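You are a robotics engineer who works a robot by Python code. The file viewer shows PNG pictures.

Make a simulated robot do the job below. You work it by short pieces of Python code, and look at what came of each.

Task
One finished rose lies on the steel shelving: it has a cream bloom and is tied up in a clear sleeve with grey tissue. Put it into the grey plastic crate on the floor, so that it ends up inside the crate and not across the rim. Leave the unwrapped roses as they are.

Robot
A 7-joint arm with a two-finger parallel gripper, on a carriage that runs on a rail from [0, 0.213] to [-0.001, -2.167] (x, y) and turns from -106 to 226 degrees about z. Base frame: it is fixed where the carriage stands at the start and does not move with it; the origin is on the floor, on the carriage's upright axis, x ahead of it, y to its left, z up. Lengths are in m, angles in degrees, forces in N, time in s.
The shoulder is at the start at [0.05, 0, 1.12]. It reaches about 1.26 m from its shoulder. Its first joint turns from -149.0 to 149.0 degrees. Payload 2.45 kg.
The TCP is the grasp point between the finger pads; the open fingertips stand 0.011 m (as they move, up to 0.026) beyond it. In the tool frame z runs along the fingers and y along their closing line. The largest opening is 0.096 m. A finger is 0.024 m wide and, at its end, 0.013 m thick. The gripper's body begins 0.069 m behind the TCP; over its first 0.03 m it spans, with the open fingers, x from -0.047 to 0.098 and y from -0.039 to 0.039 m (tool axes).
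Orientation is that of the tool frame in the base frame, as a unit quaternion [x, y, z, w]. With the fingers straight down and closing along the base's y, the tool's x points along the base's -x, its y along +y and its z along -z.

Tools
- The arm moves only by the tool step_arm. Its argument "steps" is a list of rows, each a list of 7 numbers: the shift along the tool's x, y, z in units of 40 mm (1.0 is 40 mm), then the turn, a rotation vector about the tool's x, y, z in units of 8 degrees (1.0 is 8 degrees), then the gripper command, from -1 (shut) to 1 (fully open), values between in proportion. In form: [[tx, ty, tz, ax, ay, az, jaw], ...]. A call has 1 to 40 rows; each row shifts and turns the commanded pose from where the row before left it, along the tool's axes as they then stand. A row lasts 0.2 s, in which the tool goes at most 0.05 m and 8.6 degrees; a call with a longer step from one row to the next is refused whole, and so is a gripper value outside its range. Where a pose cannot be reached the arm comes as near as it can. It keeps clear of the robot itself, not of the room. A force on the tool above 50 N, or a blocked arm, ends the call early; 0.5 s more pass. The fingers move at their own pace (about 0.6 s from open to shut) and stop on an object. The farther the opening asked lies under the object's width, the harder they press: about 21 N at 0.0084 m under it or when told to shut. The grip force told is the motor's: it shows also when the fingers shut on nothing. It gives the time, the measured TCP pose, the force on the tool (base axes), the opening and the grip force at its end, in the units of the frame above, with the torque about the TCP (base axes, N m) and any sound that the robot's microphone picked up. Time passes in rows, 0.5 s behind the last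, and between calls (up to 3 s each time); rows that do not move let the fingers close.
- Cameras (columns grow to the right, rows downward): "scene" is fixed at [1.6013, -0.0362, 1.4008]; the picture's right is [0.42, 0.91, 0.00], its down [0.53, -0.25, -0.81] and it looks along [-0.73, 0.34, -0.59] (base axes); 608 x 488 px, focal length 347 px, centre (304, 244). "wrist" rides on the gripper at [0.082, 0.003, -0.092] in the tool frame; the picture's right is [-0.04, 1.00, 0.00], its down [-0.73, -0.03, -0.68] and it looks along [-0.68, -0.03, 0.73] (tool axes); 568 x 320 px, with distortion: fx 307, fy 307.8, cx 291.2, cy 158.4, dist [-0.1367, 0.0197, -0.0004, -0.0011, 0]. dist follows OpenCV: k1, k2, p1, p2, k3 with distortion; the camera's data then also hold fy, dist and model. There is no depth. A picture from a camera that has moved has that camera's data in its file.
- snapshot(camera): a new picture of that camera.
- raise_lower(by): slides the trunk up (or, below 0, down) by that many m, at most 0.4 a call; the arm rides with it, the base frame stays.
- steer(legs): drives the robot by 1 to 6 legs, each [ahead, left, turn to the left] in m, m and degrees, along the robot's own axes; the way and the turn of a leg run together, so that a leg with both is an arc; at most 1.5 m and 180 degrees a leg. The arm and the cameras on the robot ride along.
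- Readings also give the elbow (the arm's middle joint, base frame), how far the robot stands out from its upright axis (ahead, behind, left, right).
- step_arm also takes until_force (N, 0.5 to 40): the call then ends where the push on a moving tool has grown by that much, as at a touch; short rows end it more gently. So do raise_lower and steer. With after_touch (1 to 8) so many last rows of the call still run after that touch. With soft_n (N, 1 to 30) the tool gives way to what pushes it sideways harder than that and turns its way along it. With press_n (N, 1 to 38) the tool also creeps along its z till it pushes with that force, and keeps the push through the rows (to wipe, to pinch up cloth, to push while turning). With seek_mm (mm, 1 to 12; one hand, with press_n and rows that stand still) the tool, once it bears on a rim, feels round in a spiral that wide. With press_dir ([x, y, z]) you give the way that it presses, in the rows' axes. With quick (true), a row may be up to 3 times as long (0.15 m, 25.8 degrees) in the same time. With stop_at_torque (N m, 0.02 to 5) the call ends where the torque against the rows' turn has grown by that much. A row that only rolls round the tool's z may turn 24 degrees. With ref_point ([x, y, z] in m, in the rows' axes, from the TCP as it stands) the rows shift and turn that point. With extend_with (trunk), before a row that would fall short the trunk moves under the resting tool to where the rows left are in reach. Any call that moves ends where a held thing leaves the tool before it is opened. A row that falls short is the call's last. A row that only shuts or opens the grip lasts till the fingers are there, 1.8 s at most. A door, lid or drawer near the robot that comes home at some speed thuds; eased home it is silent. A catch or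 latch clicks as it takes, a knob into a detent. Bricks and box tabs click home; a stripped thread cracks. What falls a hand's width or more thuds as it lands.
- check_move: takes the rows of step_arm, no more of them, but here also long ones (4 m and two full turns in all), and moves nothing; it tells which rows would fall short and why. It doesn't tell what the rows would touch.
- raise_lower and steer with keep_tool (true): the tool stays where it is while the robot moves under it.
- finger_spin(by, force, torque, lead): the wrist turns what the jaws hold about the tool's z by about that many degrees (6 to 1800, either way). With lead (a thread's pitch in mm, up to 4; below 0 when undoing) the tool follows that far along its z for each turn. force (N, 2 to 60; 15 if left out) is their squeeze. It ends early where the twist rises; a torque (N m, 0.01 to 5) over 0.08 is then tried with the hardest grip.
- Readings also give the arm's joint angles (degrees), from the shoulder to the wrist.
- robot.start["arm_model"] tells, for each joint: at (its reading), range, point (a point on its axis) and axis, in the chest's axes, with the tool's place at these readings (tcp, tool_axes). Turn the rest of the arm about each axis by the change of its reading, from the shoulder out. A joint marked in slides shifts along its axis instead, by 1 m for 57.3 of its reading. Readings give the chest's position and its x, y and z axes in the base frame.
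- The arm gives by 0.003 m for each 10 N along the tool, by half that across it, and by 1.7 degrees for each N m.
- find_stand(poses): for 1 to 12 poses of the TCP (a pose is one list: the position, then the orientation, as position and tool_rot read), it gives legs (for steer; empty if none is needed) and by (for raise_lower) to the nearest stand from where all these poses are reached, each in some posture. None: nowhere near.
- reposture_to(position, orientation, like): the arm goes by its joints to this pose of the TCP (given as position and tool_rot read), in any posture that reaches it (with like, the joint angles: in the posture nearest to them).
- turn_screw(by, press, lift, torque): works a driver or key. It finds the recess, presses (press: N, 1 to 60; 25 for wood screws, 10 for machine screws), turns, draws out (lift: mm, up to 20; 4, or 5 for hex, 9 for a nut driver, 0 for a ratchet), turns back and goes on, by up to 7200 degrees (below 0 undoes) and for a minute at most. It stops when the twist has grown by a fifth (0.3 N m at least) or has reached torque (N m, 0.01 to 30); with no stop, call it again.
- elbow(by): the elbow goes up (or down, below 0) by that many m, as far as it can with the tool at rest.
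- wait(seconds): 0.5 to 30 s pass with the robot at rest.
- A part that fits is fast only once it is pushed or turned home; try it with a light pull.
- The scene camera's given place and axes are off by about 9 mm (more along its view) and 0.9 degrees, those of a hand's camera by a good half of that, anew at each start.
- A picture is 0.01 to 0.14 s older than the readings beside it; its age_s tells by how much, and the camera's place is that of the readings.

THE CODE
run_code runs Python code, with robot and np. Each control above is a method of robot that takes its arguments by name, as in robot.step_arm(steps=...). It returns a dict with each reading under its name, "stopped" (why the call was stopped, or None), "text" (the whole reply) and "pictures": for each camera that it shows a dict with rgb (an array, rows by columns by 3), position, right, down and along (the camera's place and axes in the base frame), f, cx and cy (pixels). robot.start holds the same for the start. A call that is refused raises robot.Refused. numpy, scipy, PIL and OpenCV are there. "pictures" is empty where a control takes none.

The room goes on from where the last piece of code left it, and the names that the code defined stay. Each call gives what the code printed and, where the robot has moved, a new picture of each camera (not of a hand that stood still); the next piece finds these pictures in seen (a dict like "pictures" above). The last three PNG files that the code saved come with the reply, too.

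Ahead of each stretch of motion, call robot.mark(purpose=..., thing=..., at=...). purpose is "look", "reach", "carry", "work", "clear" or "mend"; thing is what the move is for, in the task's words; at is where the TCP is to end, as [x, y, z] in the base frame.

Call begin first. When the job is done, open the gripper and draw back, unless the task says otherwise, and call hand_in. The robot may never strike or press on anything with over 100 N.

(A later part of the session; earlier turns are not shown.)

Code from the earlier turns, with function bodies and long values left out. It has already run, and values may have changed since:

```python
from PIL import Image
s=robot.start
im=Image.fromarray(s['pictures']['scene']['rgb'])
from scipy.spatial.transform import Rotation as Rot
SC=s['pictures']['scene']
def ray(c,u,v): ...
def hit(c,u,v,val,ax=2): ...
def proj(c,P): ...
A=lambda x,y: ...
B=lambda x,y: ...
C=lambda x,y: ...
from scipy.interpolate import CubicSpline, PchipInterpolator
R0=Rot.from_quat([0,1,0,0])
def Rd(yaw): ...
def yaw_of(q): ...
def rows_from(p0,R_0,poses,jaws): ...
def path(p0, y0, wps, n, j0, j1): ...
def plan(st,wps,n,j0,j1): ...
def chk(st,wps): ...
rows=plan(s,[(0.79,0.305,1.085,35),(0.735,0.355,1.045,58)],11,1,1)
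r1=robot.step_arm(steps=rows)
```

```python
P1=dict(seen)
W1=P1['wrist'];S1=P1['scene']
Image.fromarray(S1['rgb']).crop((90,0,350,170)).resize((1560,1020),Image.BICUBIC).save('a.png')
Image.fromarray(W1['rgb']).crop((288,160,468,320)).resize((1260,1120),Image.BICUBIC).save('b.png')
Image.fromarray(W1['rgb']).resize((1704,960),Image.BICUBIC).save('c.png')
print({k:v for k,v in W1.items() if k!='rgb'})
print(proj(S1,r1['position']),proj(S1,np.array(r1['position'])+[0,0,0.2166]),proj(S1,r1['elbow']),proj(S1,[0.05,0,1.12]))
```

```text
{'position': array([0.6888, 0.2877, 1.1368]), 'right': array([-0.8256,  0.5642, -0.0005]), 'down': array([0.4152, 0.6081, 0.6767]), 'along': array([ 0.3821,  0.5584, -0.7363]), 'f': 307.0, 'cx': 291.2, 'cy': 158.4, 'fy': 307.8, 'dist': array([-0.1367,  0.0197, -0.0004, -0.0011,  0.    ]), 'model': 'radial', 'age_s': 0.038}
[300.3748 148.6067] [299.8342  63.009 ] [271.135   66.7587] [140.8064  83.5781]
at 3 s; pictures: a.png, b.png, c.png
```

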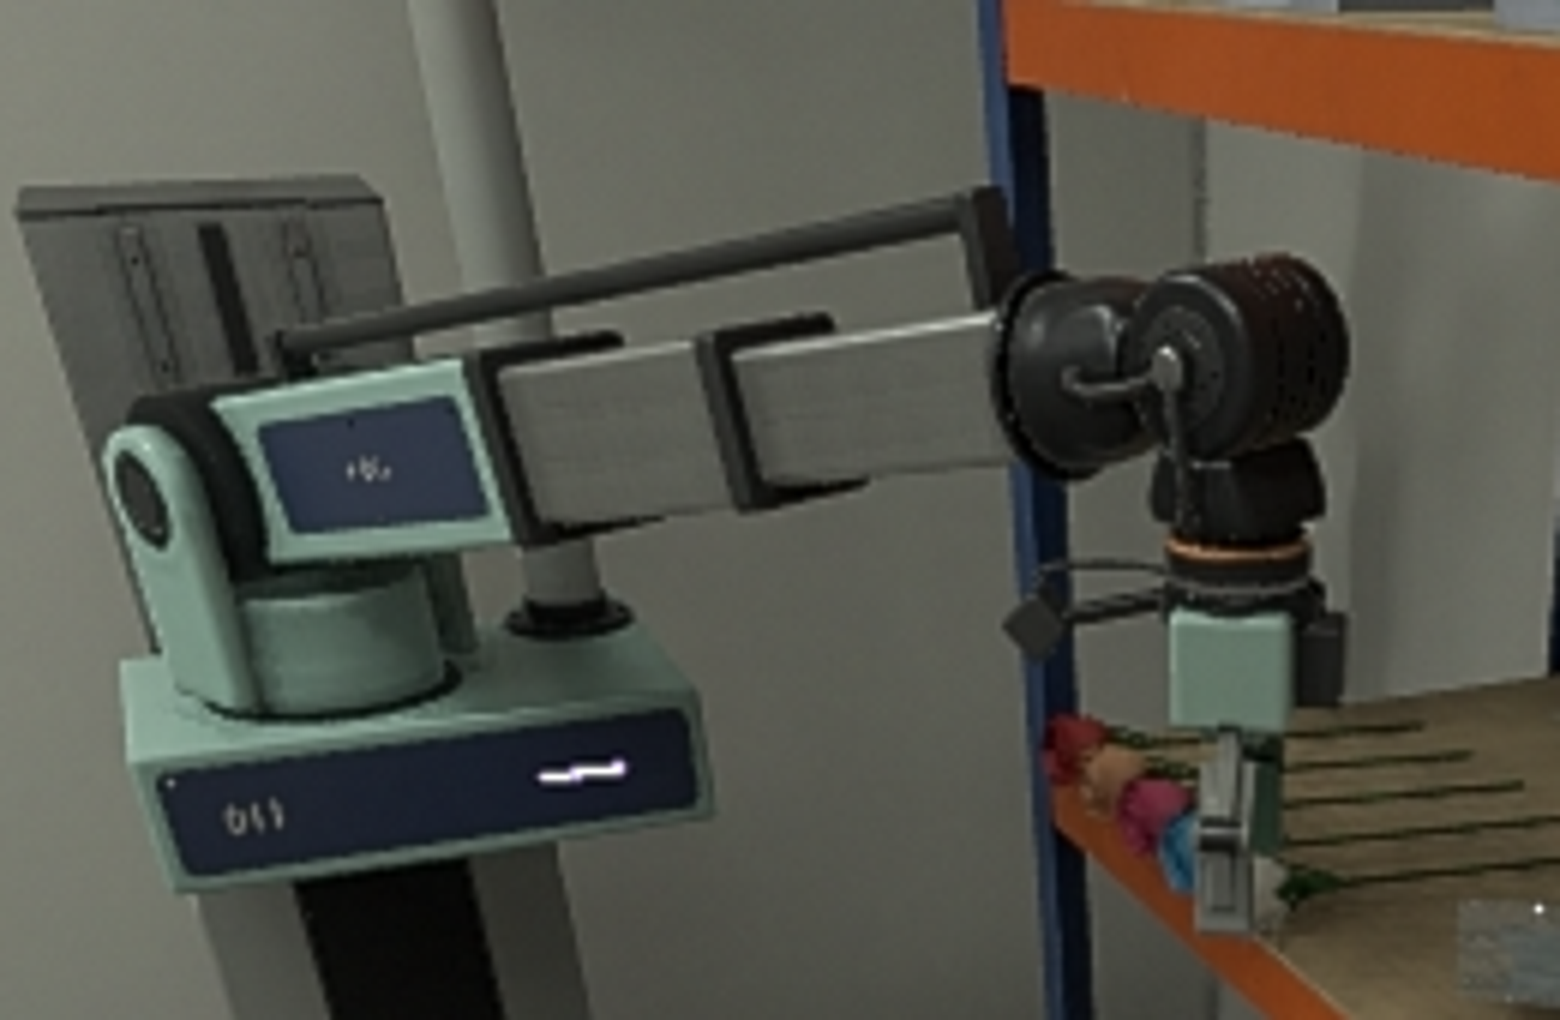

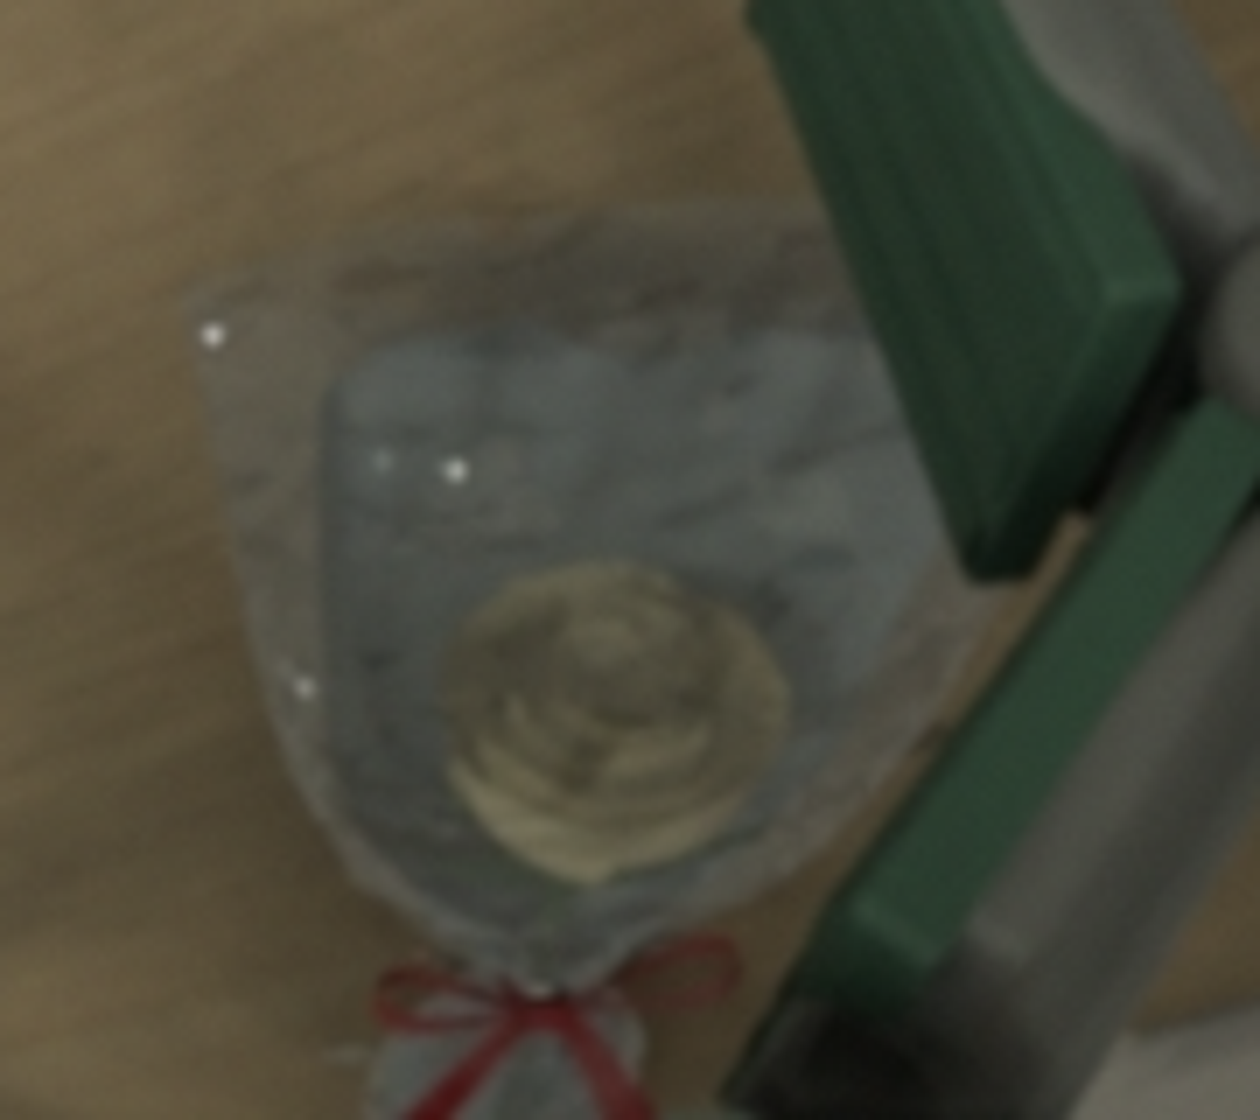

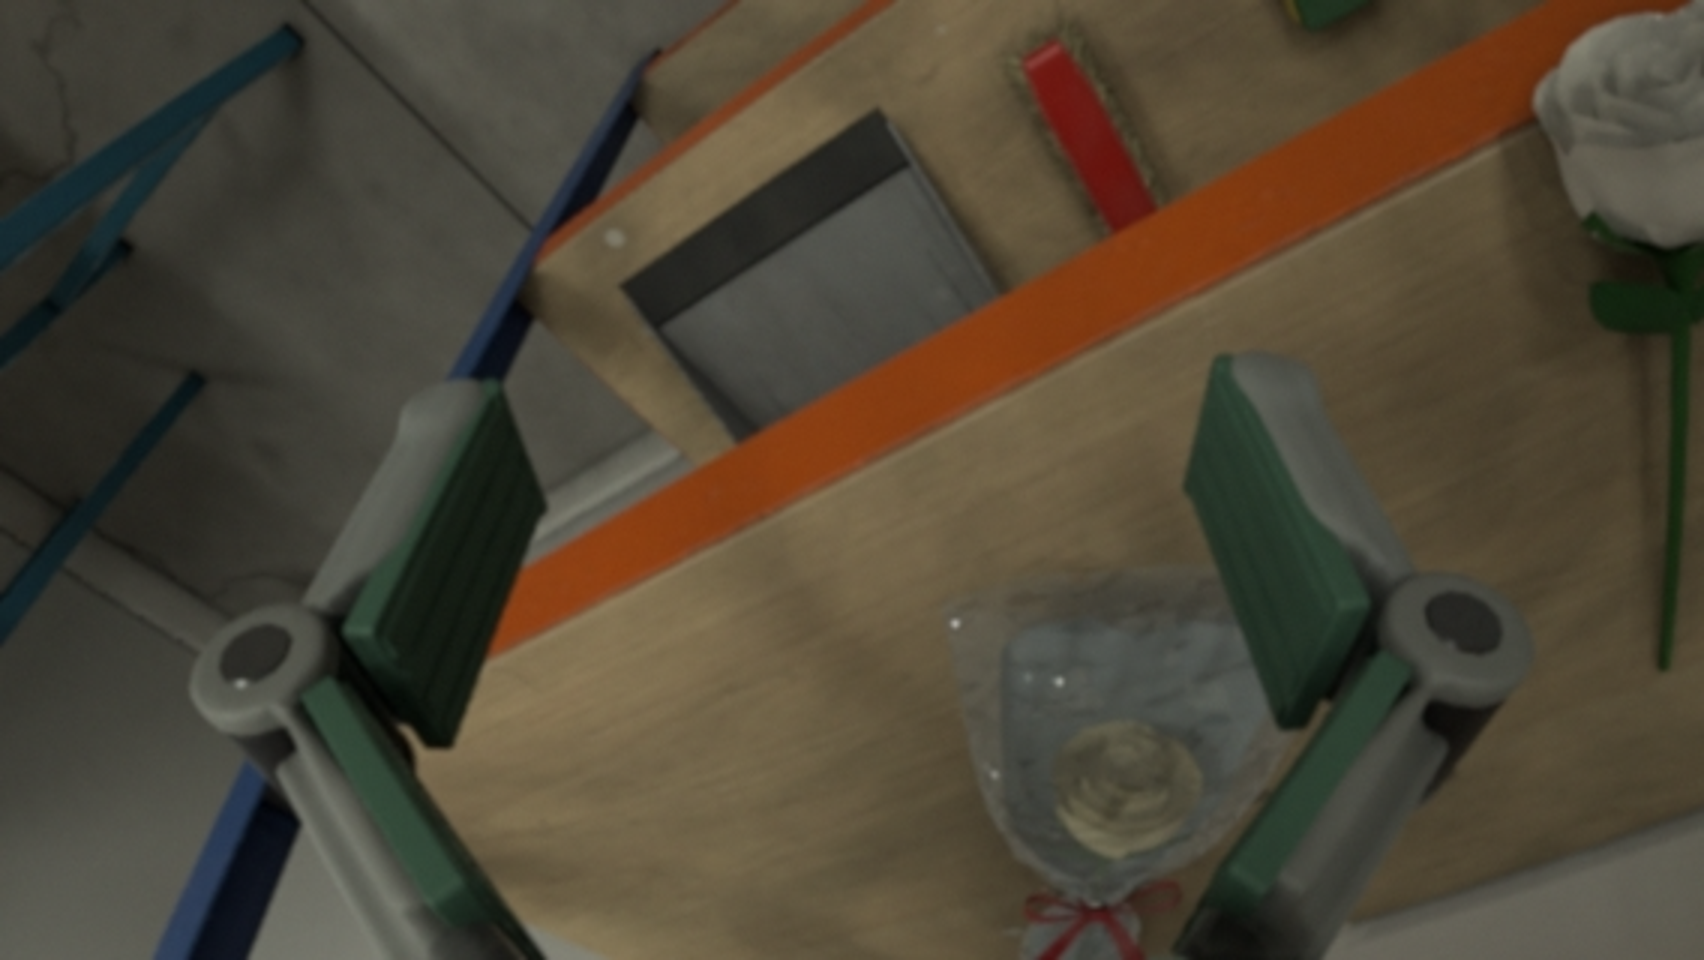

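```python
def hitplane(c,u,v,p,n):
    o,d=ray(c,u,v); return o+d*((np.array(p)-o)@n)/(d@n)
def tri(obs):
    M=np.zeros((3,3));b=np.zeros(3);rs=[]
    for c,u,v in obs:
        o,d=ray(c,u,v);Pm=np.eye(3)-np.outer(d,d);M+=Pm;b+=Pm@o;rs.append((o,Pm))
    X=np.linalg.solve(M,b);return X,[round(float(np.linalg.norm(Pm@(X-o))),4) for o,Pm in rs]
sh=np.array([0.05,0,1.12]);wc=np.array(r1['position'])+[0,0,0.2166]
ax=(wc-sh)/np.linalg.norm(wc-sh);nn=np.cross([0,0,1],ax);nn/=np.linalg.norm(nn);up=np.cross(ax,nn)
D=lambda x,y:(90+x/6,y/6)
for n,p in dict(brtop=(985,186),wtop=(1240,258),wbot=(1240,455),wcen=(1235,358),disc_top=(1060,270),disc_bot=(1070,478),tubetop=(900,318),tubebot=(920,472),rod0=(280,333)).items():
    X=hitplane(S1,*D(*p),sh,nn);print(n,X,'along',round((X-wc)@ax,3),'up',round((X-wc)@up,3))
print('white stem end',tri([(W1,1664/3,668/3),(SC,*A(612,262))]))
print('bloom',tri([(W1,288+615/7,160+720/7),(SC,*C(520,305))]))
print('near corner',tri([(W1,288+185/7,160+285/7),(SC,*C(130,360))]))
print('spot',tri([(W1,614/3,238/3),(SC,721/2,657/2)]))
print('dustpan',tri([(W1,878/3,109/3),(SC,673/2,568/2)]))
W0=s['pictures']['wrist']
print('spot w-w',tri([(W1,614/3,238/3),(W0,922/2.5,37/2.5)]))
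print('dustpan w-w',tri([(W1,622/3,287/3),(W0,951/2.5,63/2.5)]))
for z in (0.92,0.93,0.94,0.95):
    print(z,[hit(W1,u/3,v/3,z)[:2] for u,v in [(500,655),(1000,393),(1520,130)]],[hit(W0,u/2.5,v/2.5,z)[:2] for u,v in [(1115,5),(1048,285)]])
```

```text
brtop [0.6014 0.2857 1.32  ] along -0.136 up 0.086
wtop [0.7253 0.3499 1.302 ] along -0.002 up 0.043
wbot [0.7243 0.3494 1.2299] along -0.016 up -0.028
wcen [0.7225 0.3484 1.2661] along -0.011 up 0.008
disc_top [0.6378 0.3046 1.2913] along -0.1 up 0.05
disc_bot [0.637  0.3042 1.2097] along -0.116 up -0.03
tubetop [0.5477 0.2579 1.2655] along -0.205 up 0.043
tubebot [0.5509 0.2595 1.2012] along -0.213 up -0.021
rod0 [0.0684 0.0095 1.2161] along -0.745 up 0.091
white stem end (array([0.5925, 0.6584, 0.9682]), [0.0015, 0.0015])
bloom (array([0.7779, 0.5721, 0.9855]), [0.0013, 0.0013])
near corner (array([0.7733, 0.4408, 0.9918]), [0.001, 0.001])
spot (array([1.0166, 0.4356, 0.5464]), [0.0053, 0.0053])
dustpan (array([0.8089, 0.465 , 0.5506]), [0.0052, 0.0052])
spot w-w (array([1.0264, 0.4422, 0.5328]), [0.0022, 0.0022])
dustpan w-w (array([1.0525, 0.4754, 0.53  ]), [0.0034, 0.0034])
0.92 [array([0.981 , 0.4484]), array([0.7517, 0.446 ]), array([0.5969, 0.4468])] [array([0.89  , 0.4372]), array([1.045 , 0.4385])]
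0.93 [array([0.9676, 0.4409]), array([0.7488, 0.4387]), array([0.6012, 0.4394])] [array([0.8873, 0.4324]), array([1.038 , 0.4336])]
0.94 [array([0.9541, 0.4335]), array([0.7459, 0.4314]), array([0.6054, 0.4321])] [array([0.8846, 0.4275]), array([1.031 , 0.4287])]
0.95 [array([0.9406, 0.4261]), array([0.743 , 0.4241]), array([0.6096, 0.4248])] [array([0.8819, 0.4227]), array([1.024 , 0.4239])]
at 3 s; pictures: none, as the robot has not moved
```

```python
from scipy.optimize import least_squares
def adj(c,x,local=False):
    M=np.array([c['right'],c['down'],c['along']]).T
    U,_,Vt=np.linalg.svd(M);M=U@Vt
    M2=M@Rot.from_rotvec(x[3:]).as_matrix()
    d=dict(c);d['position']=np.array(c['position'])+M@x[:3];d['right'],d['down'],d['along']=M2.T
    return d
def edge_pts(c,p0,p1,n=12,w=4,ch=lambda a:a[...,0]-a[...,2]):
    from scipy.ndimage import map_coordinates,gaussian_filter
    I=gaussian_filter(ch(c['rgb'].astype(float)),0.6)
    p0=np.array(p0,float);p1=np.array(p1,float);d=(p1-p0)/np.linalg.norm(p1-p0);nr=np.array([-d[1],d[0]]);out=[]
    for t in np.linspace(0,1,n):
        q=p0+t*(p1-p0);ss=np.arange(-w,w+.01,0.1);pts=q+ss[:,None]*nr
        v=map_coordinates(I,[pts[:,1]-.5,pts[:,0]-.5],order=3,mode='nearest');g=np.abs(np.gradient(v));out.append(pts[np.argmax(g)])
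    return np.array(out)
cams={'S':SC,'W0':W0,'W1':W1}
known=[('S',(260.9,119.75),np.array(s['position'])+[0,-0.054,-0.011]),('S',(306.9,114.4),np.array(s['position'])+[0,0.054,-0.011]),
       ('S',D(1235,358),wc)]
pts={'stem':[('W1',1664/3,668/3),('S',*A(612,262))],
     'bloom':[('W1',288+615/7,160+720/7),('S',*C(520,305))],
     'corner':[('W1',288+185/7,160+285/7),('S',*C(130,360))],
     'spot':[('W1',614/3,238/3),('S',721/2,657/2),('W0',922/2.5,37/2.5)],
     'dp1':[('W1',878/3,109/3),('S',673/2,568/2)],
     'dp2':[('W1',622/3,287/3),('W0',951/2.5,63/2.5)],
     'foot':[('W1',292/3,38/3),('W0',667/2.5,188/2.5)],
     'foot2':[('W1',125/3,245/3),('W0',688/2.5,386/2.5)],
     'foot3':[('W1',198/3,375/3),('W0',780/2.5,426/2.5)]}
# lines: (cam, pixel pts, name); shelf params: yf, xr, zt, zb(beam low), zu(upper beam low), yaw
lines=[('S',edge_pts(SC,A(330,357),A(725,712),w=2),'top'),('S',edge_pts(SC,A(330,415),A(712,770),w=2),'bot'),
       ('W1',edge_pts(W1,(500/3,655/3),(1500/3,130/3),w=7),'top'),('W1',edge_pts(W1,(540/3,560/3),(1530/3,12/3),w=7),'bot'),
       ('W0',edge_pts(W0,(1113/2.5,8/2.5),(1048/2.5,280/2.5),w=4),'top'),('W0',edge_pts(W0,(1070/2.5,8/2.5),(1014/2.5,280/2.5),w=4),'bot'),
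       ('S',edge_pts(S1,D(1030,87),(418,42),w=3),'up'),
       ('S',edge_pts(SC,(459,45),(592,35.5),w=3),'upR'),
       ('S',edge_pts(SC,A(870,730),A(1400,566),w=2),'topR'),
       ('W0',edge_pts(W0,(1170/2.5,423/2.5),(1410/2.5,413/2.5),w=4),'topR')]
floorpts=[('S',(330+218/8,330+866/8))]
def solve():
    names=list(pts)
    x0=np.r_[np.zeros(12),0.43,1.1,0.94,0.90,1.33,0,np.concatenate([tri([(cams[c],u,v) for c,u,v in pts[n]])[0] for n in names])]
    def cm(x): return {k:adj(c,x[:6] if k=='S' else x[6:12]) for k,c in cams.items()}
    def res(x):
        K=cm(x);r=list(x[:3]/[0.005,0.005,0.008])+list(x[3:6]/0.009)+list(x[6:9]/0.003)+list(x[9:12]/0.005)
        for c,uv,X in known: r+=list((proj(K[c],X)-uv)/0.8)
        for i,n in enumerate(names):
            X=x[18+3*i:21+3*i]
            for c,u,v in pts[n]: r+=list((proj(K[c],X)-[u,v])/1.0)
            if n.startswith('foot'): r.append(X[2]/0.01)
        yf,xr,zt,zb,zu,ya=x[12:18];ex=np.array([np.cos(ya),np.sin(ya),0]);ey=np.array([-np.sin(ya),np.cos(ya),0])
        for c,pp,n in lines:
            z={'top':zt,'bot':zb,'up':zu,'upR':zu,'topR':zt}[n];p=np.array([xr,yf,z]);e=ey if n.endswith('R') else ex
            o=K[c]['position'];nm=np.cross(e,p-o);nm/=np.linalg.norm(nm)
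            for u,v in pp: r.append(ray(K[c],u,v)[1]@nm*K[c]['f']/1.5)
        for c,uv in floorpts: r+=list((proj(K[c],np.array([xr,yf,0])+0.002*ex-0.002*ey)-uv)/1.0)
        return np.array(r)
    so=least_squares(res,x0,loss='soft_l1',x_scale=0.01)
    x=so.x;cov=np.linalg.inv(so.jac.T@so.jac)
    print('cost',so.cost,'S',x[:6],'W',x[6:12]);print('shelf',x[12:18],np.sqrt(np.diag(cov))[12:18])
    for i,n in enumerate(names): print(n,x[18+3*i:21+3*i])
    return x,cm(x),so
X,K,so=solve()
print(np.round(so.fun,1))
for n,p in dict(brtop=(985,186),wtop=(1240,258),wcen=(1235,358),tubetop=(900,318),tubebot=(920,472),rod0=(280,333)).items():
    Y=hitplane(K['S'],*D(*p),sh,nn);print(n,Y,'along',round((Y-wc)@ax,3),'up',round((Y-wc)@up,3))
```

```text
cost 8.088722745232976 S [ 0.002  -0.0018 -0.0079 -0.0122  0.0079  0.0012] W [ 0.0007 -0.0031  0.      0.0032  0.0007  0.0015]
shelf [0.4226 1.1272 0.947  0.9062 1.3302 0.0002] [0.0028 0.0026 0.0024 0.0028 0.0018 0.0052]
stem [0.5836 0.6826 0.952 ]
bloom [0.7809 0.5858 0.9729]
corner [0.777  0.4504 0.9798]
spot [1.024  0.4426 0.5259]
dp1 [0.8113 0.4745 0.5259]
dp2 [1.0483 0.4749 0.5273]
foot [1.4478 0.1296 0.0021]
foot2 [ 1.9273  0.1331 -0.0003]
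foot3 [ 2.0593  0.3372 -0.0009]
[ 0.4 -0.4 -1.  -1.4  0.9  0.1  0.2 -1.   0.   0.6  0.1  0.3  0.3  0.2
 -1.1 -0.8  0.3  0.4 -0.1 -0.1  0.1 -0.4  0.1  0.2 -0.3  0.6  0.   0.1
 -0.2  0.2  0.2 -0.2  0.1 -0.2 -0.1  0.3 -0.  -0.   0.  -0.  -0.3 -0.3
  0.5  0.   0.5 -0.5  0.   0.9  0.2 -0.1 -0.   0.2 -0.1 -0.  -0.1  0.3
 -0.1 -0.4 -0.1 -0.  -0.  -0.  -0.2 -0.2 -0.2 -0.1 -0.2 -0.3 -0.2 -0.2
 -0.  -0.   0.1 -0.   0.1 -0.   0.  -0.1 -0.  -0.   0.1 -0.1 -0.1 -2.7
 -0.1  0.3  0.1 -0.   0.3  0.1  0.3 -0.   0.   0.2 -0.4  0.2  0.2  0.3
 -0.1  0.1 -0.   0.1 -0.2 -0.  -0.2 -0.1 -0.1  0.1  0.   0.1  0.1 -0.1
 -0.1  0.1  0.1 -0.  -0.1  0.  -0.  -0.1 -0.  -0.1 -0.   0.   0.2 -0.1
 -0.   0.1  0.   0.1  0.  -0.1  0.1  0.1  0.1  0.1  0.1  0.  -0.2  0.
 -0.  -0.  -0.   0.  -0.   0.  -0.   0.1  0.1 -0.  -0.  -0.  -0.  -0.
 -0.1  0.1  0.2  0.1  0.1  0.1 -0.   0.2  0.1  0.1 -0.   0.1 -1.  -0.1
 -0.  -0.1 -0.1 -0.  -0.2 -0.1 -0.1 -0.   0.2 -0.1  0.  -0.4  0.8]
brtop [0.6125 0.2915 1.3131] along -0.125 up 0.077
wtop [0.7356 0.3552 1.2964] along 0.009 up 0.036
wcen [0.7329 0.3538 1.2604] along -0.001 up 0.001
tubetop [0.5595 0.264  1.258 ] along -0.193 up 0.033
tubebot [0.5628 0.2657 1.1938] along -0.201 up -0.031
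rod0 [0.087  0.0192 1.2041] along -0.726 up 0.075
at 3 s; pictures: none, as the robot has not moved
```

```python
E=lambda x,y:(288+x/7,160+y/7)
for z in (0.96,0.97,0.98):
    print(z)
    for n,p in dict(topfar=(130,200),topnear=(130,360),bloom=(520,305),neck=(790,345),ribbon=(1075,335),endfar=(1470,340),endnear=(1465,430)).items():
        print('  S',n,hit(K['S'],*C(*p),z))
    for n,p in dict(knot=(540,1010),loopL=(375,990),loopR=(742,960),edge=(700,205),corner=(185,285)).items():
        print('  W',n,hit(K['W1'],*E(*p),z))
print('loopR',tri([(K['W1'],*E(735,955)),(K['S'],*C(795,272))]))
for h in (0.14,0.15,0.16):
    print(h,[hit(K['S'],*B(*p),h)[:2] for p in [(118,282),(548,115),(882,672),(368,945)]])
print([hit(K['S'],*B(*p),0)[:2] for p in [(403,1080),(878,838)]])
def brk(p,zs=1.12):
    w=np.array(p)+[0,0,0.2166];s_=np.array([0.05,0,zs]);a=(w-s_)/np.linalg.norm(w-s_);n_=np.cross([0,0,1],a);n_/=np.linalg.norm(n_);u=np.cross(a,n_)
    return w-0.125*a+0.077*u
for p in [(0.735,0.355,1.043),(0.77,0.5,1.035),(0.78,0.55,1.03),(0.78,0.55,1.02),(0.82,0.69,1.02)]: print(p,brk(p))
```

```text
0.96
  S topfar [0.6232 0.5377 0.96  ]
  S topnear [0.7373 0.4743 0.96  ]
  S bloom [0.7526 0.6079 0.96  ]
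  S neck [0.8138 0.667  0.96  ]
  S ribbon [0.8452 0.7532 0.96  ]
  S endfar [0.9002 0.8634 0.96  ]
  S endnear [0.9482 0.8119 0.96  ]
  W knot [0.8505 0.7178 0.96  ]
  W loopL [0.8731 0.6861 0.96  ]
  W loopR [0.8067 0.7208 0.96  ]
  W edge [0.7282 0.495  0.96  ]
  W corner [0.7885 0.4714 0.96  ]
0.97
  S topfar [0.6452 0.5249 0.97  ]
  S topnear [0.7567 0.4629 0.97  ]
  S bloom [0.7717 0.5935 0.97  ]
  S neck [0.8315 0.6512 0.97  ]
  S ribbon [0.8623 0.7355 0.97  ]
  S endfar [0.9161 0.8433 0.97  ]
  S endnear [0.963  0.7929 0.97  ]
  W knot [0.8411 0.6931 0.97  ]
  W loopL [0.8625 0.6632 0.97  ]
  W loopR [0.7999 0.696  0.97  ]
  W edge [0.7259 0.4831 0.97  ]
  W corner [0.7827 0.4608 0.97  ]
0.98
  S topfar [0.6672 0.512  0.98  ]
  S topnear [0.7762 0.4514 0.98  ]
  S bloom [0.7908 0.579  0.98  ]
  S neck [0.8493 0.6355 0.98  ]
  S ribbon [0.8793 0.7179 0.98  ]
  S endfar [0.9319 0.8232 0.98  ]
  S endnear [0.9777 0.7739 0.98  ]
  W knot [0.8318 0.6684 0.98  ]
  W loopL [0.8518 0.6403 0.98  ]
  W loopR [0.793  0.6711 0.98  ]
  W edge [0.7235 0.4711 0.98  ]
  W corner [0.7769 0.4502 0.98  ]
loopR (array([0.7964, 0.6792, 0.9753]), [0.0001, 0.0001])
0.14 [array([ 0.4891, -0.0386]), array([0.4707, 0.2595]), array([0.9402, 0.2915]), array([ 0.9629, -0.0082])]
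0.15 [array([ 0.498 , -0.0386]), array([0.4797, 0.2571]), array([0.9454, 0.2889]), array([ 0.968 , -0.0084])]
0.16 [array([ 0.5068, -0.0386]), array([0.4887, 0.2548]), array([0.9507, 0.2864]), array([ 0.9731, -0.0087])]
[array([ 0.969 , -0.0077]), array([0.9589, 0.2811])]
(0.735, 0.355, 1.043) [0.6136 0.2921 1.3131]
(0.77, 0.5, 1.035) [0.6591 0.423  1.3092]
(0.78, 0.55, 1.03) [0.6727 0.4691 1.3057]
(0.78, 0.55, 1.02) [0.6732 0.4695 1.2972]
(0.82, 0.69, 1.02) [0.7211 0.6013 1.2991]
at 3 s; pictures: none, as the robot has not moved
```

```python
rows=plan(r1,[(0.765,0.47,1.032,59),(0.827,0.665,1.026,60)],13,1,1)
robot.mark(purpose="reach",thing="wrapped cream rose",at=[0.827,0.665,1.026])
r2=robot.step_arm(steps=rows)
print(r2['text'])
W2=r2['pictures']['wrist'];S2=r2['pictures']['scene']
Image.fromarray(W2['rgb']).resize((1704,960),Image.BICUBIC).save('c.png')
Image.fromarray(S2['rgb']).crop((260,20,500,200)).resize((1440,1080),Image.BICUBIC).save('a.png')
```

```text
max step 0.03073164386905745 0.30703714198939647
time_s: 5.8
position: [0.8268, 0.6674, 1.0288]
tool_rot: [-0.501, 0.865, 0.001, 0.003]
ft_force: [0.2, 0.1, -0.2]
wrist_torque: [-0.01, 0.02, 0.03]
finger_gap: 0.0957
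finger_force: 0.0
joint angles: [-40.6, 97.0, 16.3, 16.3, 0.0, -96.6, -19.6]
elbow: [0.7519, 0.6039, 1.2346]
joints allow a turn about the tool's z of: [190.0, -150.0]
trunk travel left (down, up): [-0.625, 0.085]
robot x, y, heading: [0.0012, -0.0018, -0.0]
stands out: [0.89, 0.267, 0.719, 2.377]
chest position: [-0.0006, 0.0008, 1.1201]
chest axes: [[1.0, 0.0, 0.0], [0.0, 1.0, 0.0], [0.0, 0.0, 1.0]]
Traceback (most recent call last):
  File "code11", line 6, in <module>
    W2=r2['pictures']['wrist'];S2=r2['pictures']['scene']
       ~~~~~~~~~~~~~~^^^^^^^^^
KeyError: 'wrist'
at 6 s; pictures: scene, wrist
```

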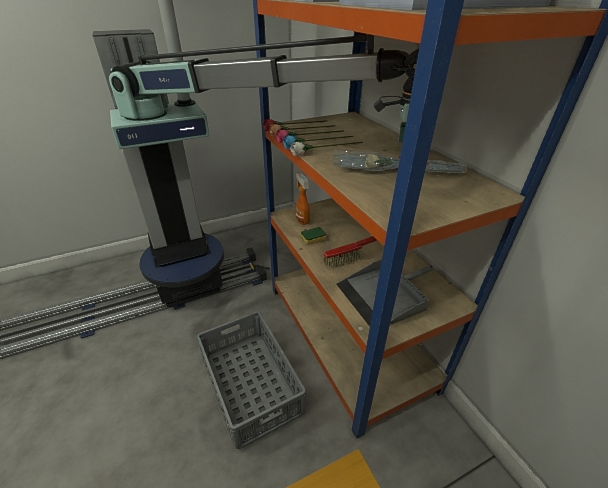

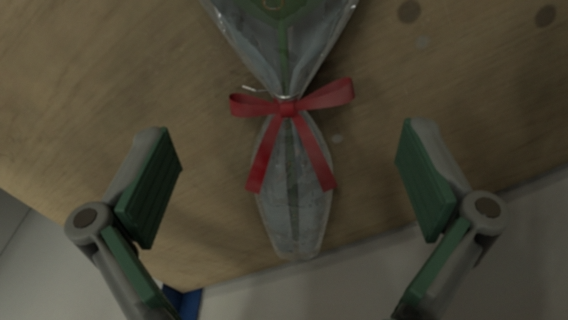

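```python
W2=seen['wrist'];S2=seen['scene']
Image.fromarray(W2['rgb']).crop((190,0,400,280)).resize((1050,1400),Image.BICUBIC).save('c.png')
Image.fromarray(S2['rgb']).crop((260,20,500,200)).resize((1440,1080),Image.BICUBIC).save('a.png')
K['W2']=adj(W2,X[6:12])
print('knot',tri([(K['W1'],*E(540,1012)),(K['W2'],288,108)]))
print('loopL',tri([(K['W1'],*E(375,997)),(K['W2'],230,104)]))
print('loopR',tri([(K['W1'],*E(742,962)),(K['W2'],354,88)]))
print('tail',tri([(K['S'],*C(1468,385)),(K['W2'],298,260)]))
```

```text
knot (array([0.8341, 0.675 , 0.9777]), [0.0003, 0.0003])
loopL (array([0.8605, 0.6574, 0.974 ]), [0.0005, 0.0005])
loopR (array([0.7974, 0.6848, 0.9748]), [0.0005, 0.0005])
tail (array([0.9263, 0.8372, 0.9634]), [0.0031, 0.0031])
at 6 s; pictures: c.png, a.png
```

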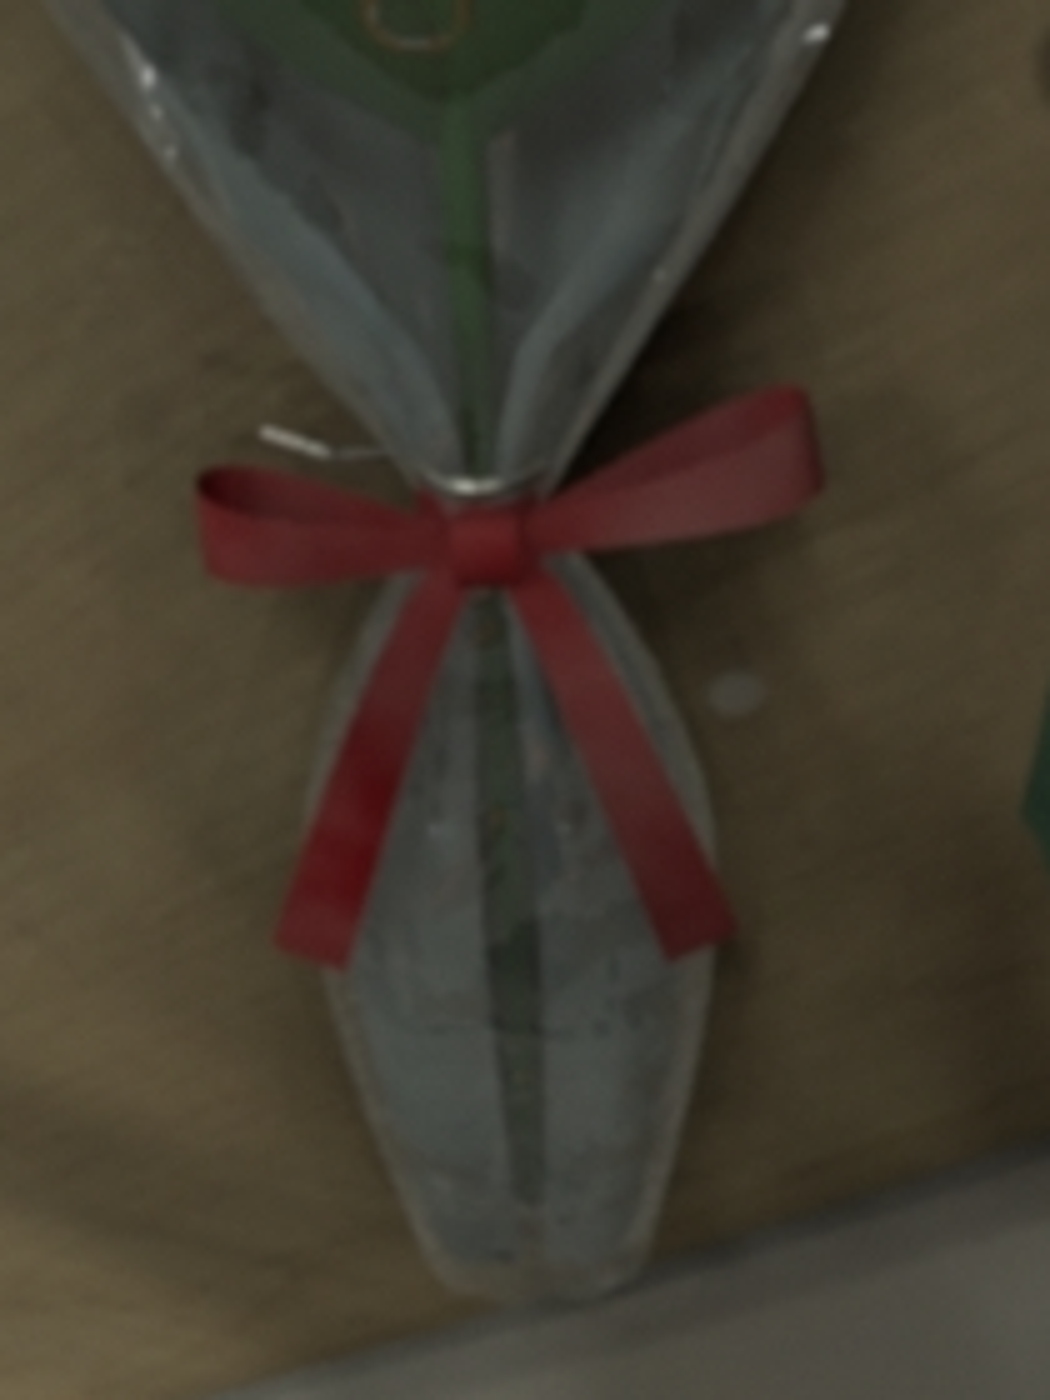

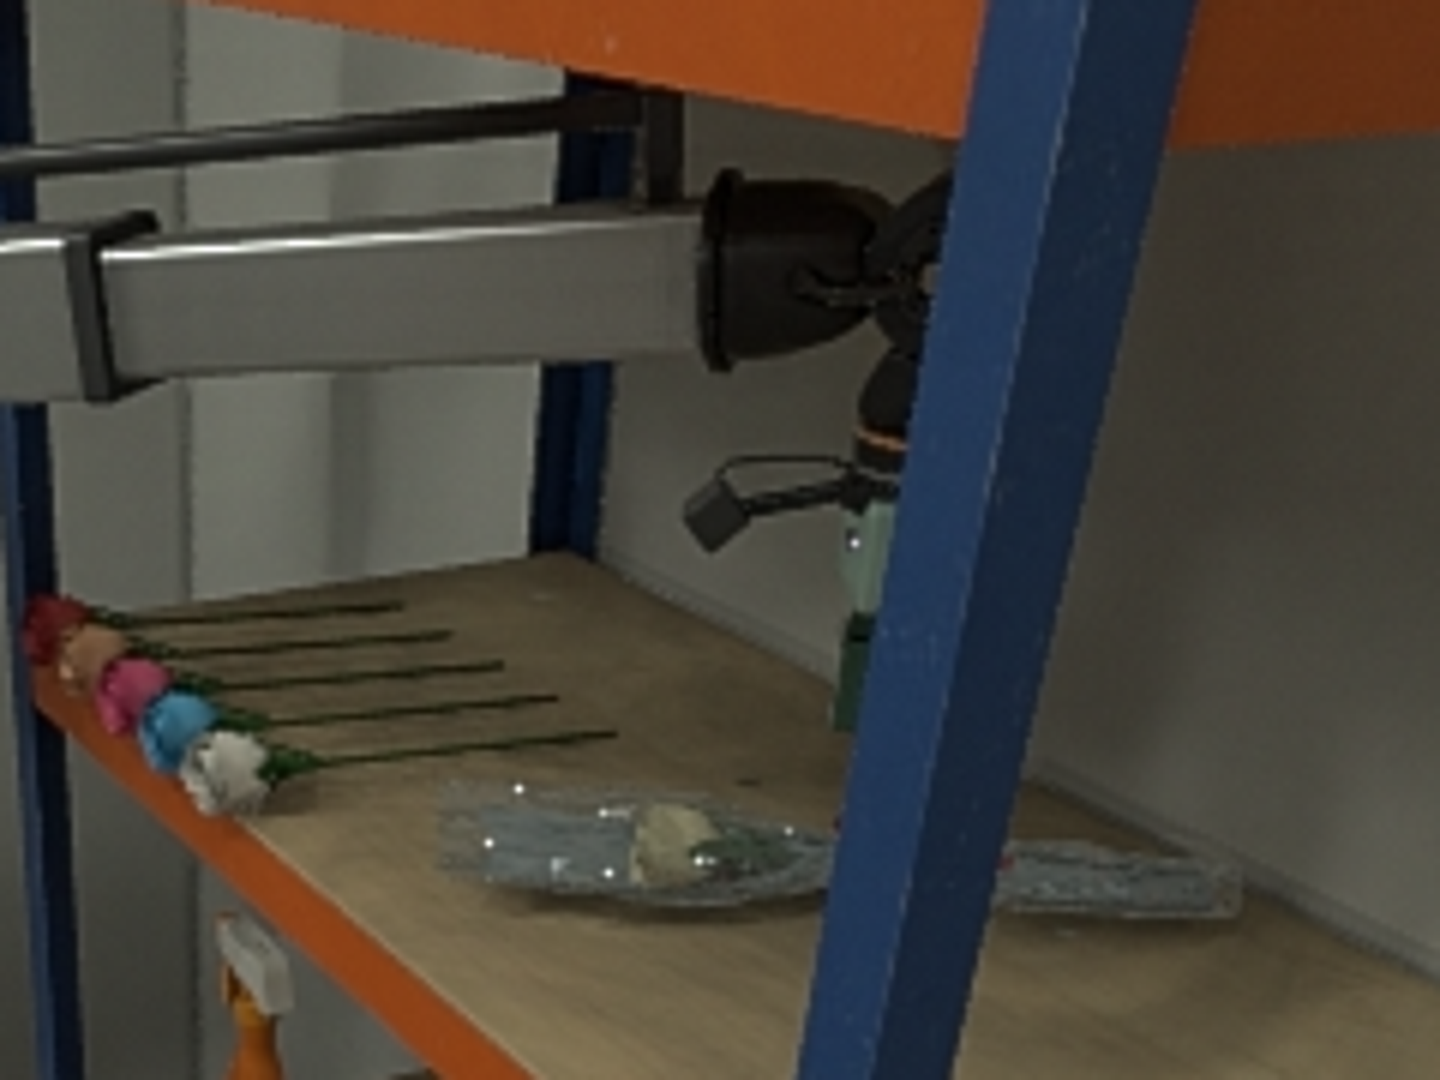

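```python
G=[0.832,0.672,0.977]
rows=plan(r2,[(*G,60.3)],5,1,1)
rows+= [[0,0,0,0,0,0,0.3],[0,0,0,0,0,0,-0.4],[0,0,0,0,0,0,-1],[0,0,0,0,0,0,-1]]
robot.mark(purpose="reach",thing="wrapped cream rose",at=G)
r3=robot.step_arm(steps=rows)
print(r3['text'])
```

```text
max step 0.02010122313685497 0.3626802056787123
time_s: 8.4
position: [0.832, 0.6712, 0.9777]
tool_rot: [-0.502, 0.865, -0.002, -0.001]
ft_force: [-0.2, 0.1, -0.3]
mean force: [0.01, 0.01, 0.38]
wrist_torque: [0.0, 0.03, 0.0]
finger_gap: 0.0865
finger_force: 21.0
joint angles: [-40.7, 94.1, 16.4, 16.4, -0.1, -94.2, -19.5]
elbow: [0.7548, 0.6049, 1.1856]
joints allow a turn about the tool's z of: [190.0, -150.0]
trunk travel left (down, up): [-0.625, 0.085]
robot x, y, heading: [0.0012, -0.0018, -0.0]
stands out: [0.89, 0.267, 0.725, 2.377]
chest position: [-0.0006, 0.0008, 1.1201]
chest axes: [[1.0, 0.0, 0.0], [0.0, 1.0, 0.0], [0.0, 0.0, 1.0]]
at 8 s; pictures: scene, wrist
```

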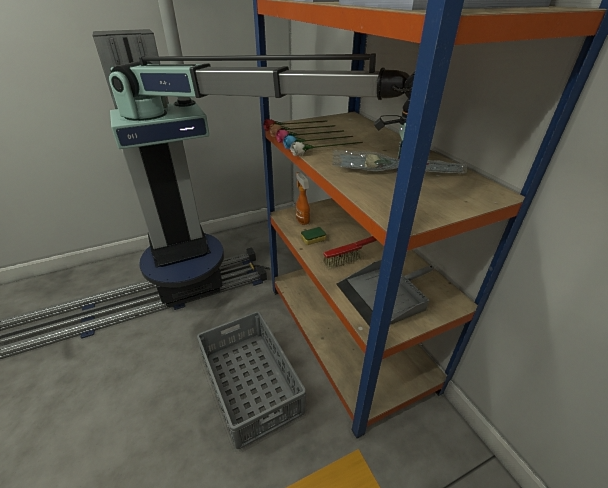

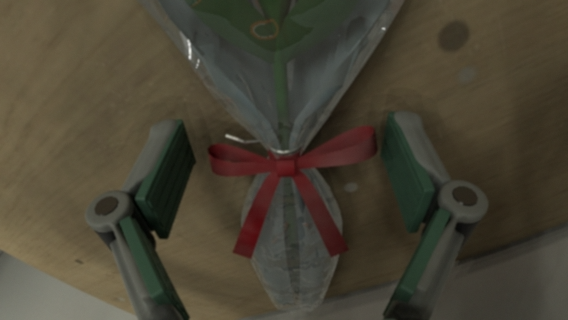

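```python
W3=seen['wrist'];S3=seen['scene'];K['W3']=adj(W3,X[6:12])
Image.fromarray(W3['rgb']).resize((1704,960),Image.BICUBIC).save('c.png')
Image.fromarray(S3['rgb']).crop((320,100,480,195)).resize((1600,950),Image.BICUBIC).save('a.png')
for n,p in dict(knot=[0.8341,0.675,0.9777],L=[0.8605,0.6574,0.974],R=[0.7974,0.6848,0.9748],tail=[0.9263,0.8372,0.9634],tcp=r3['position']).items(): print(n,proj(K['W3'],p))
sn=robot.snapshot(camera='wrist');print(sn['text'])
print(tri([(K['W2'],409,12),(K['W3'],454,36)]),tri([(K['W2'],337,138.5),(K['W3'],351,187)]),tri([(K['W2'],423,42),(K['W3'],467,74)]))
```

```text
knot [288.3742 170.2014]
L [212.8742 162.3908]
R [379.8131 144.7039]
tail [299.1203 309.0568]
tcp [287.6976 162.4569]
taken
(array([0.7528, 0.6733, 0.9461]), [0.001, 0.001]) (array([0.8299, 0.7384, 0.9405]), [0.0007, 0.0007]) (array([0.7506, 0.6968, 0.9421]), [0.0009, 0.0009])
at 8 s; pictures: c.png, a.png
```

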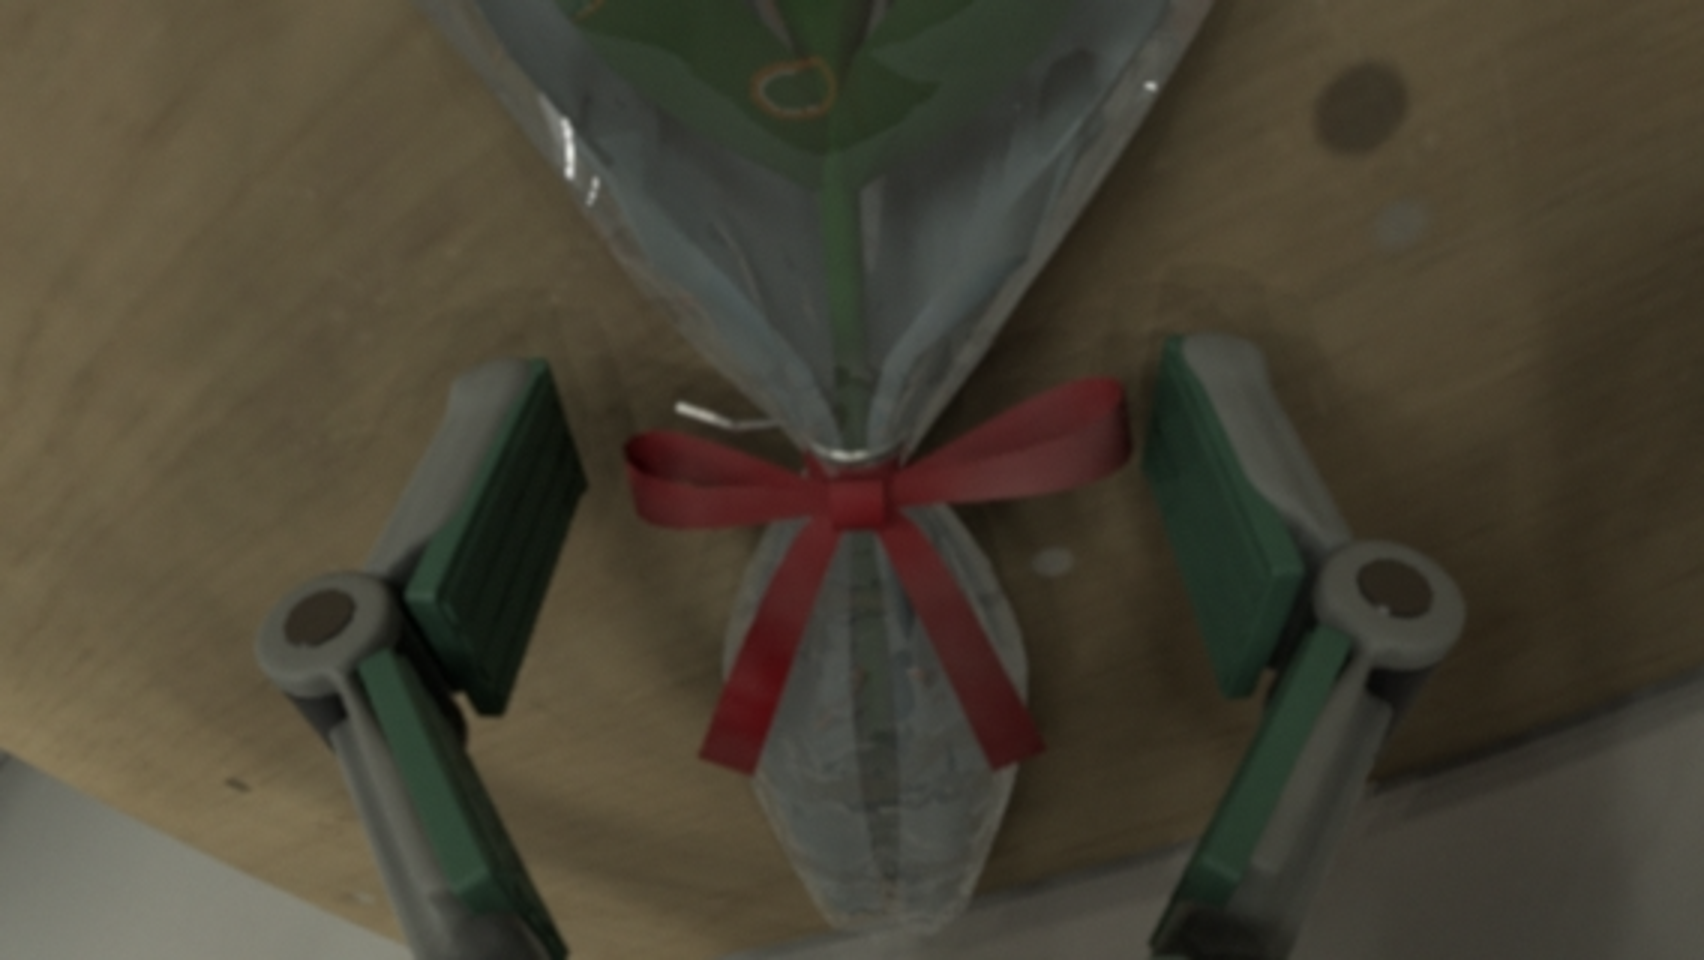

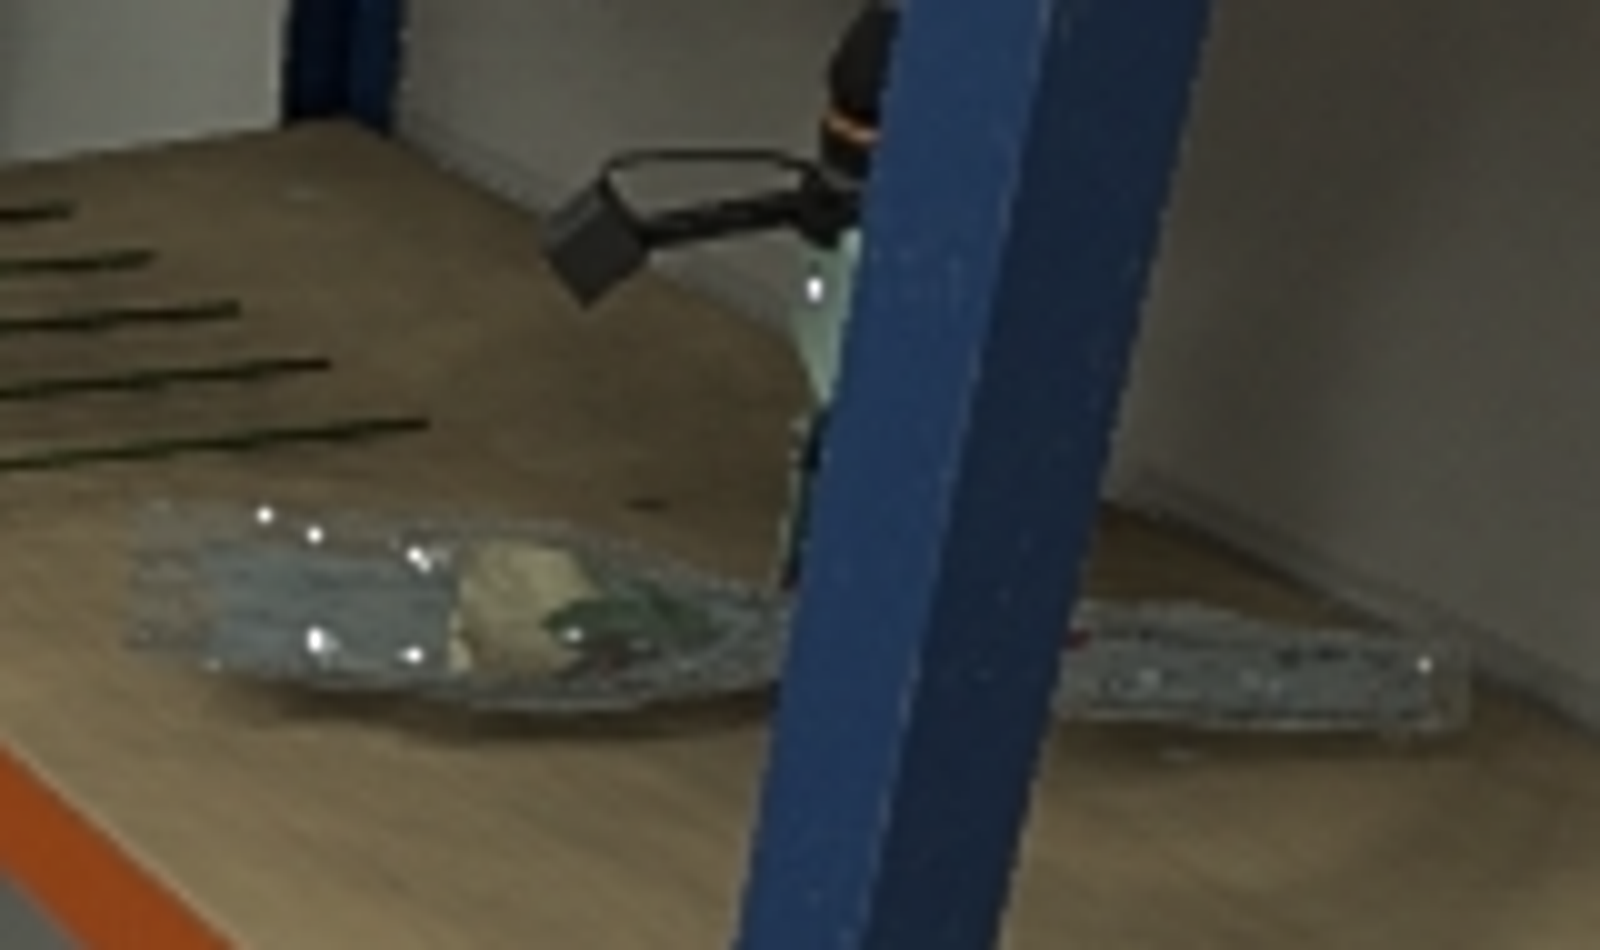

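```python
L=[0.828,0.664,1.017]
rows=plan(r3,[(*L,60.3)],5,-1,-1)+[[0,0,0,0,0,0,-1]]*2
robot.mark(purpose="carry",thing="wrapped cream rose",at=L)
r4=robot.step_arm(steps=rows)
print(r4['text'])
```

```text
max step 0.015443780464302979 0.25622290401226
time_s: 9.9
position: [0.8279, 0.6643, 1.017]
tool_rot: [-0.501, 0.865, 0.002, -0.003]
ft_force: [-0.4, -0.2, -0.3]
mean force: [-0.31, 0.29, -0.34]
wrist_torque: [0.01, 0.03, 0.0]
finger_gap: 0.0865
finger_force: 20.9
joint angles: [-40.4, 96.3, 16.3, 16.3, 0.3, -96.6, -19.7]
elbow: [0.7544, 0.5977, 1.2249]
joints allow a turn about the tool's z of: [190.0, -150.0]
trunk travel left (down, up): [-0.625, 0.085]
robot x, y, heading: [0.0012, -0.0018, -0.0]
stands out: [0.886, 0.267, 0.716, 2.377]
chest position: [-0.0006, 0.0008, 1.1201]
chest axes: [[1.0, 0.0, 0.0], [0.0, 1.0, 0.0], [0.0, 0.0, 1.0]]
at 10 s; pictures: scene, wrist
```

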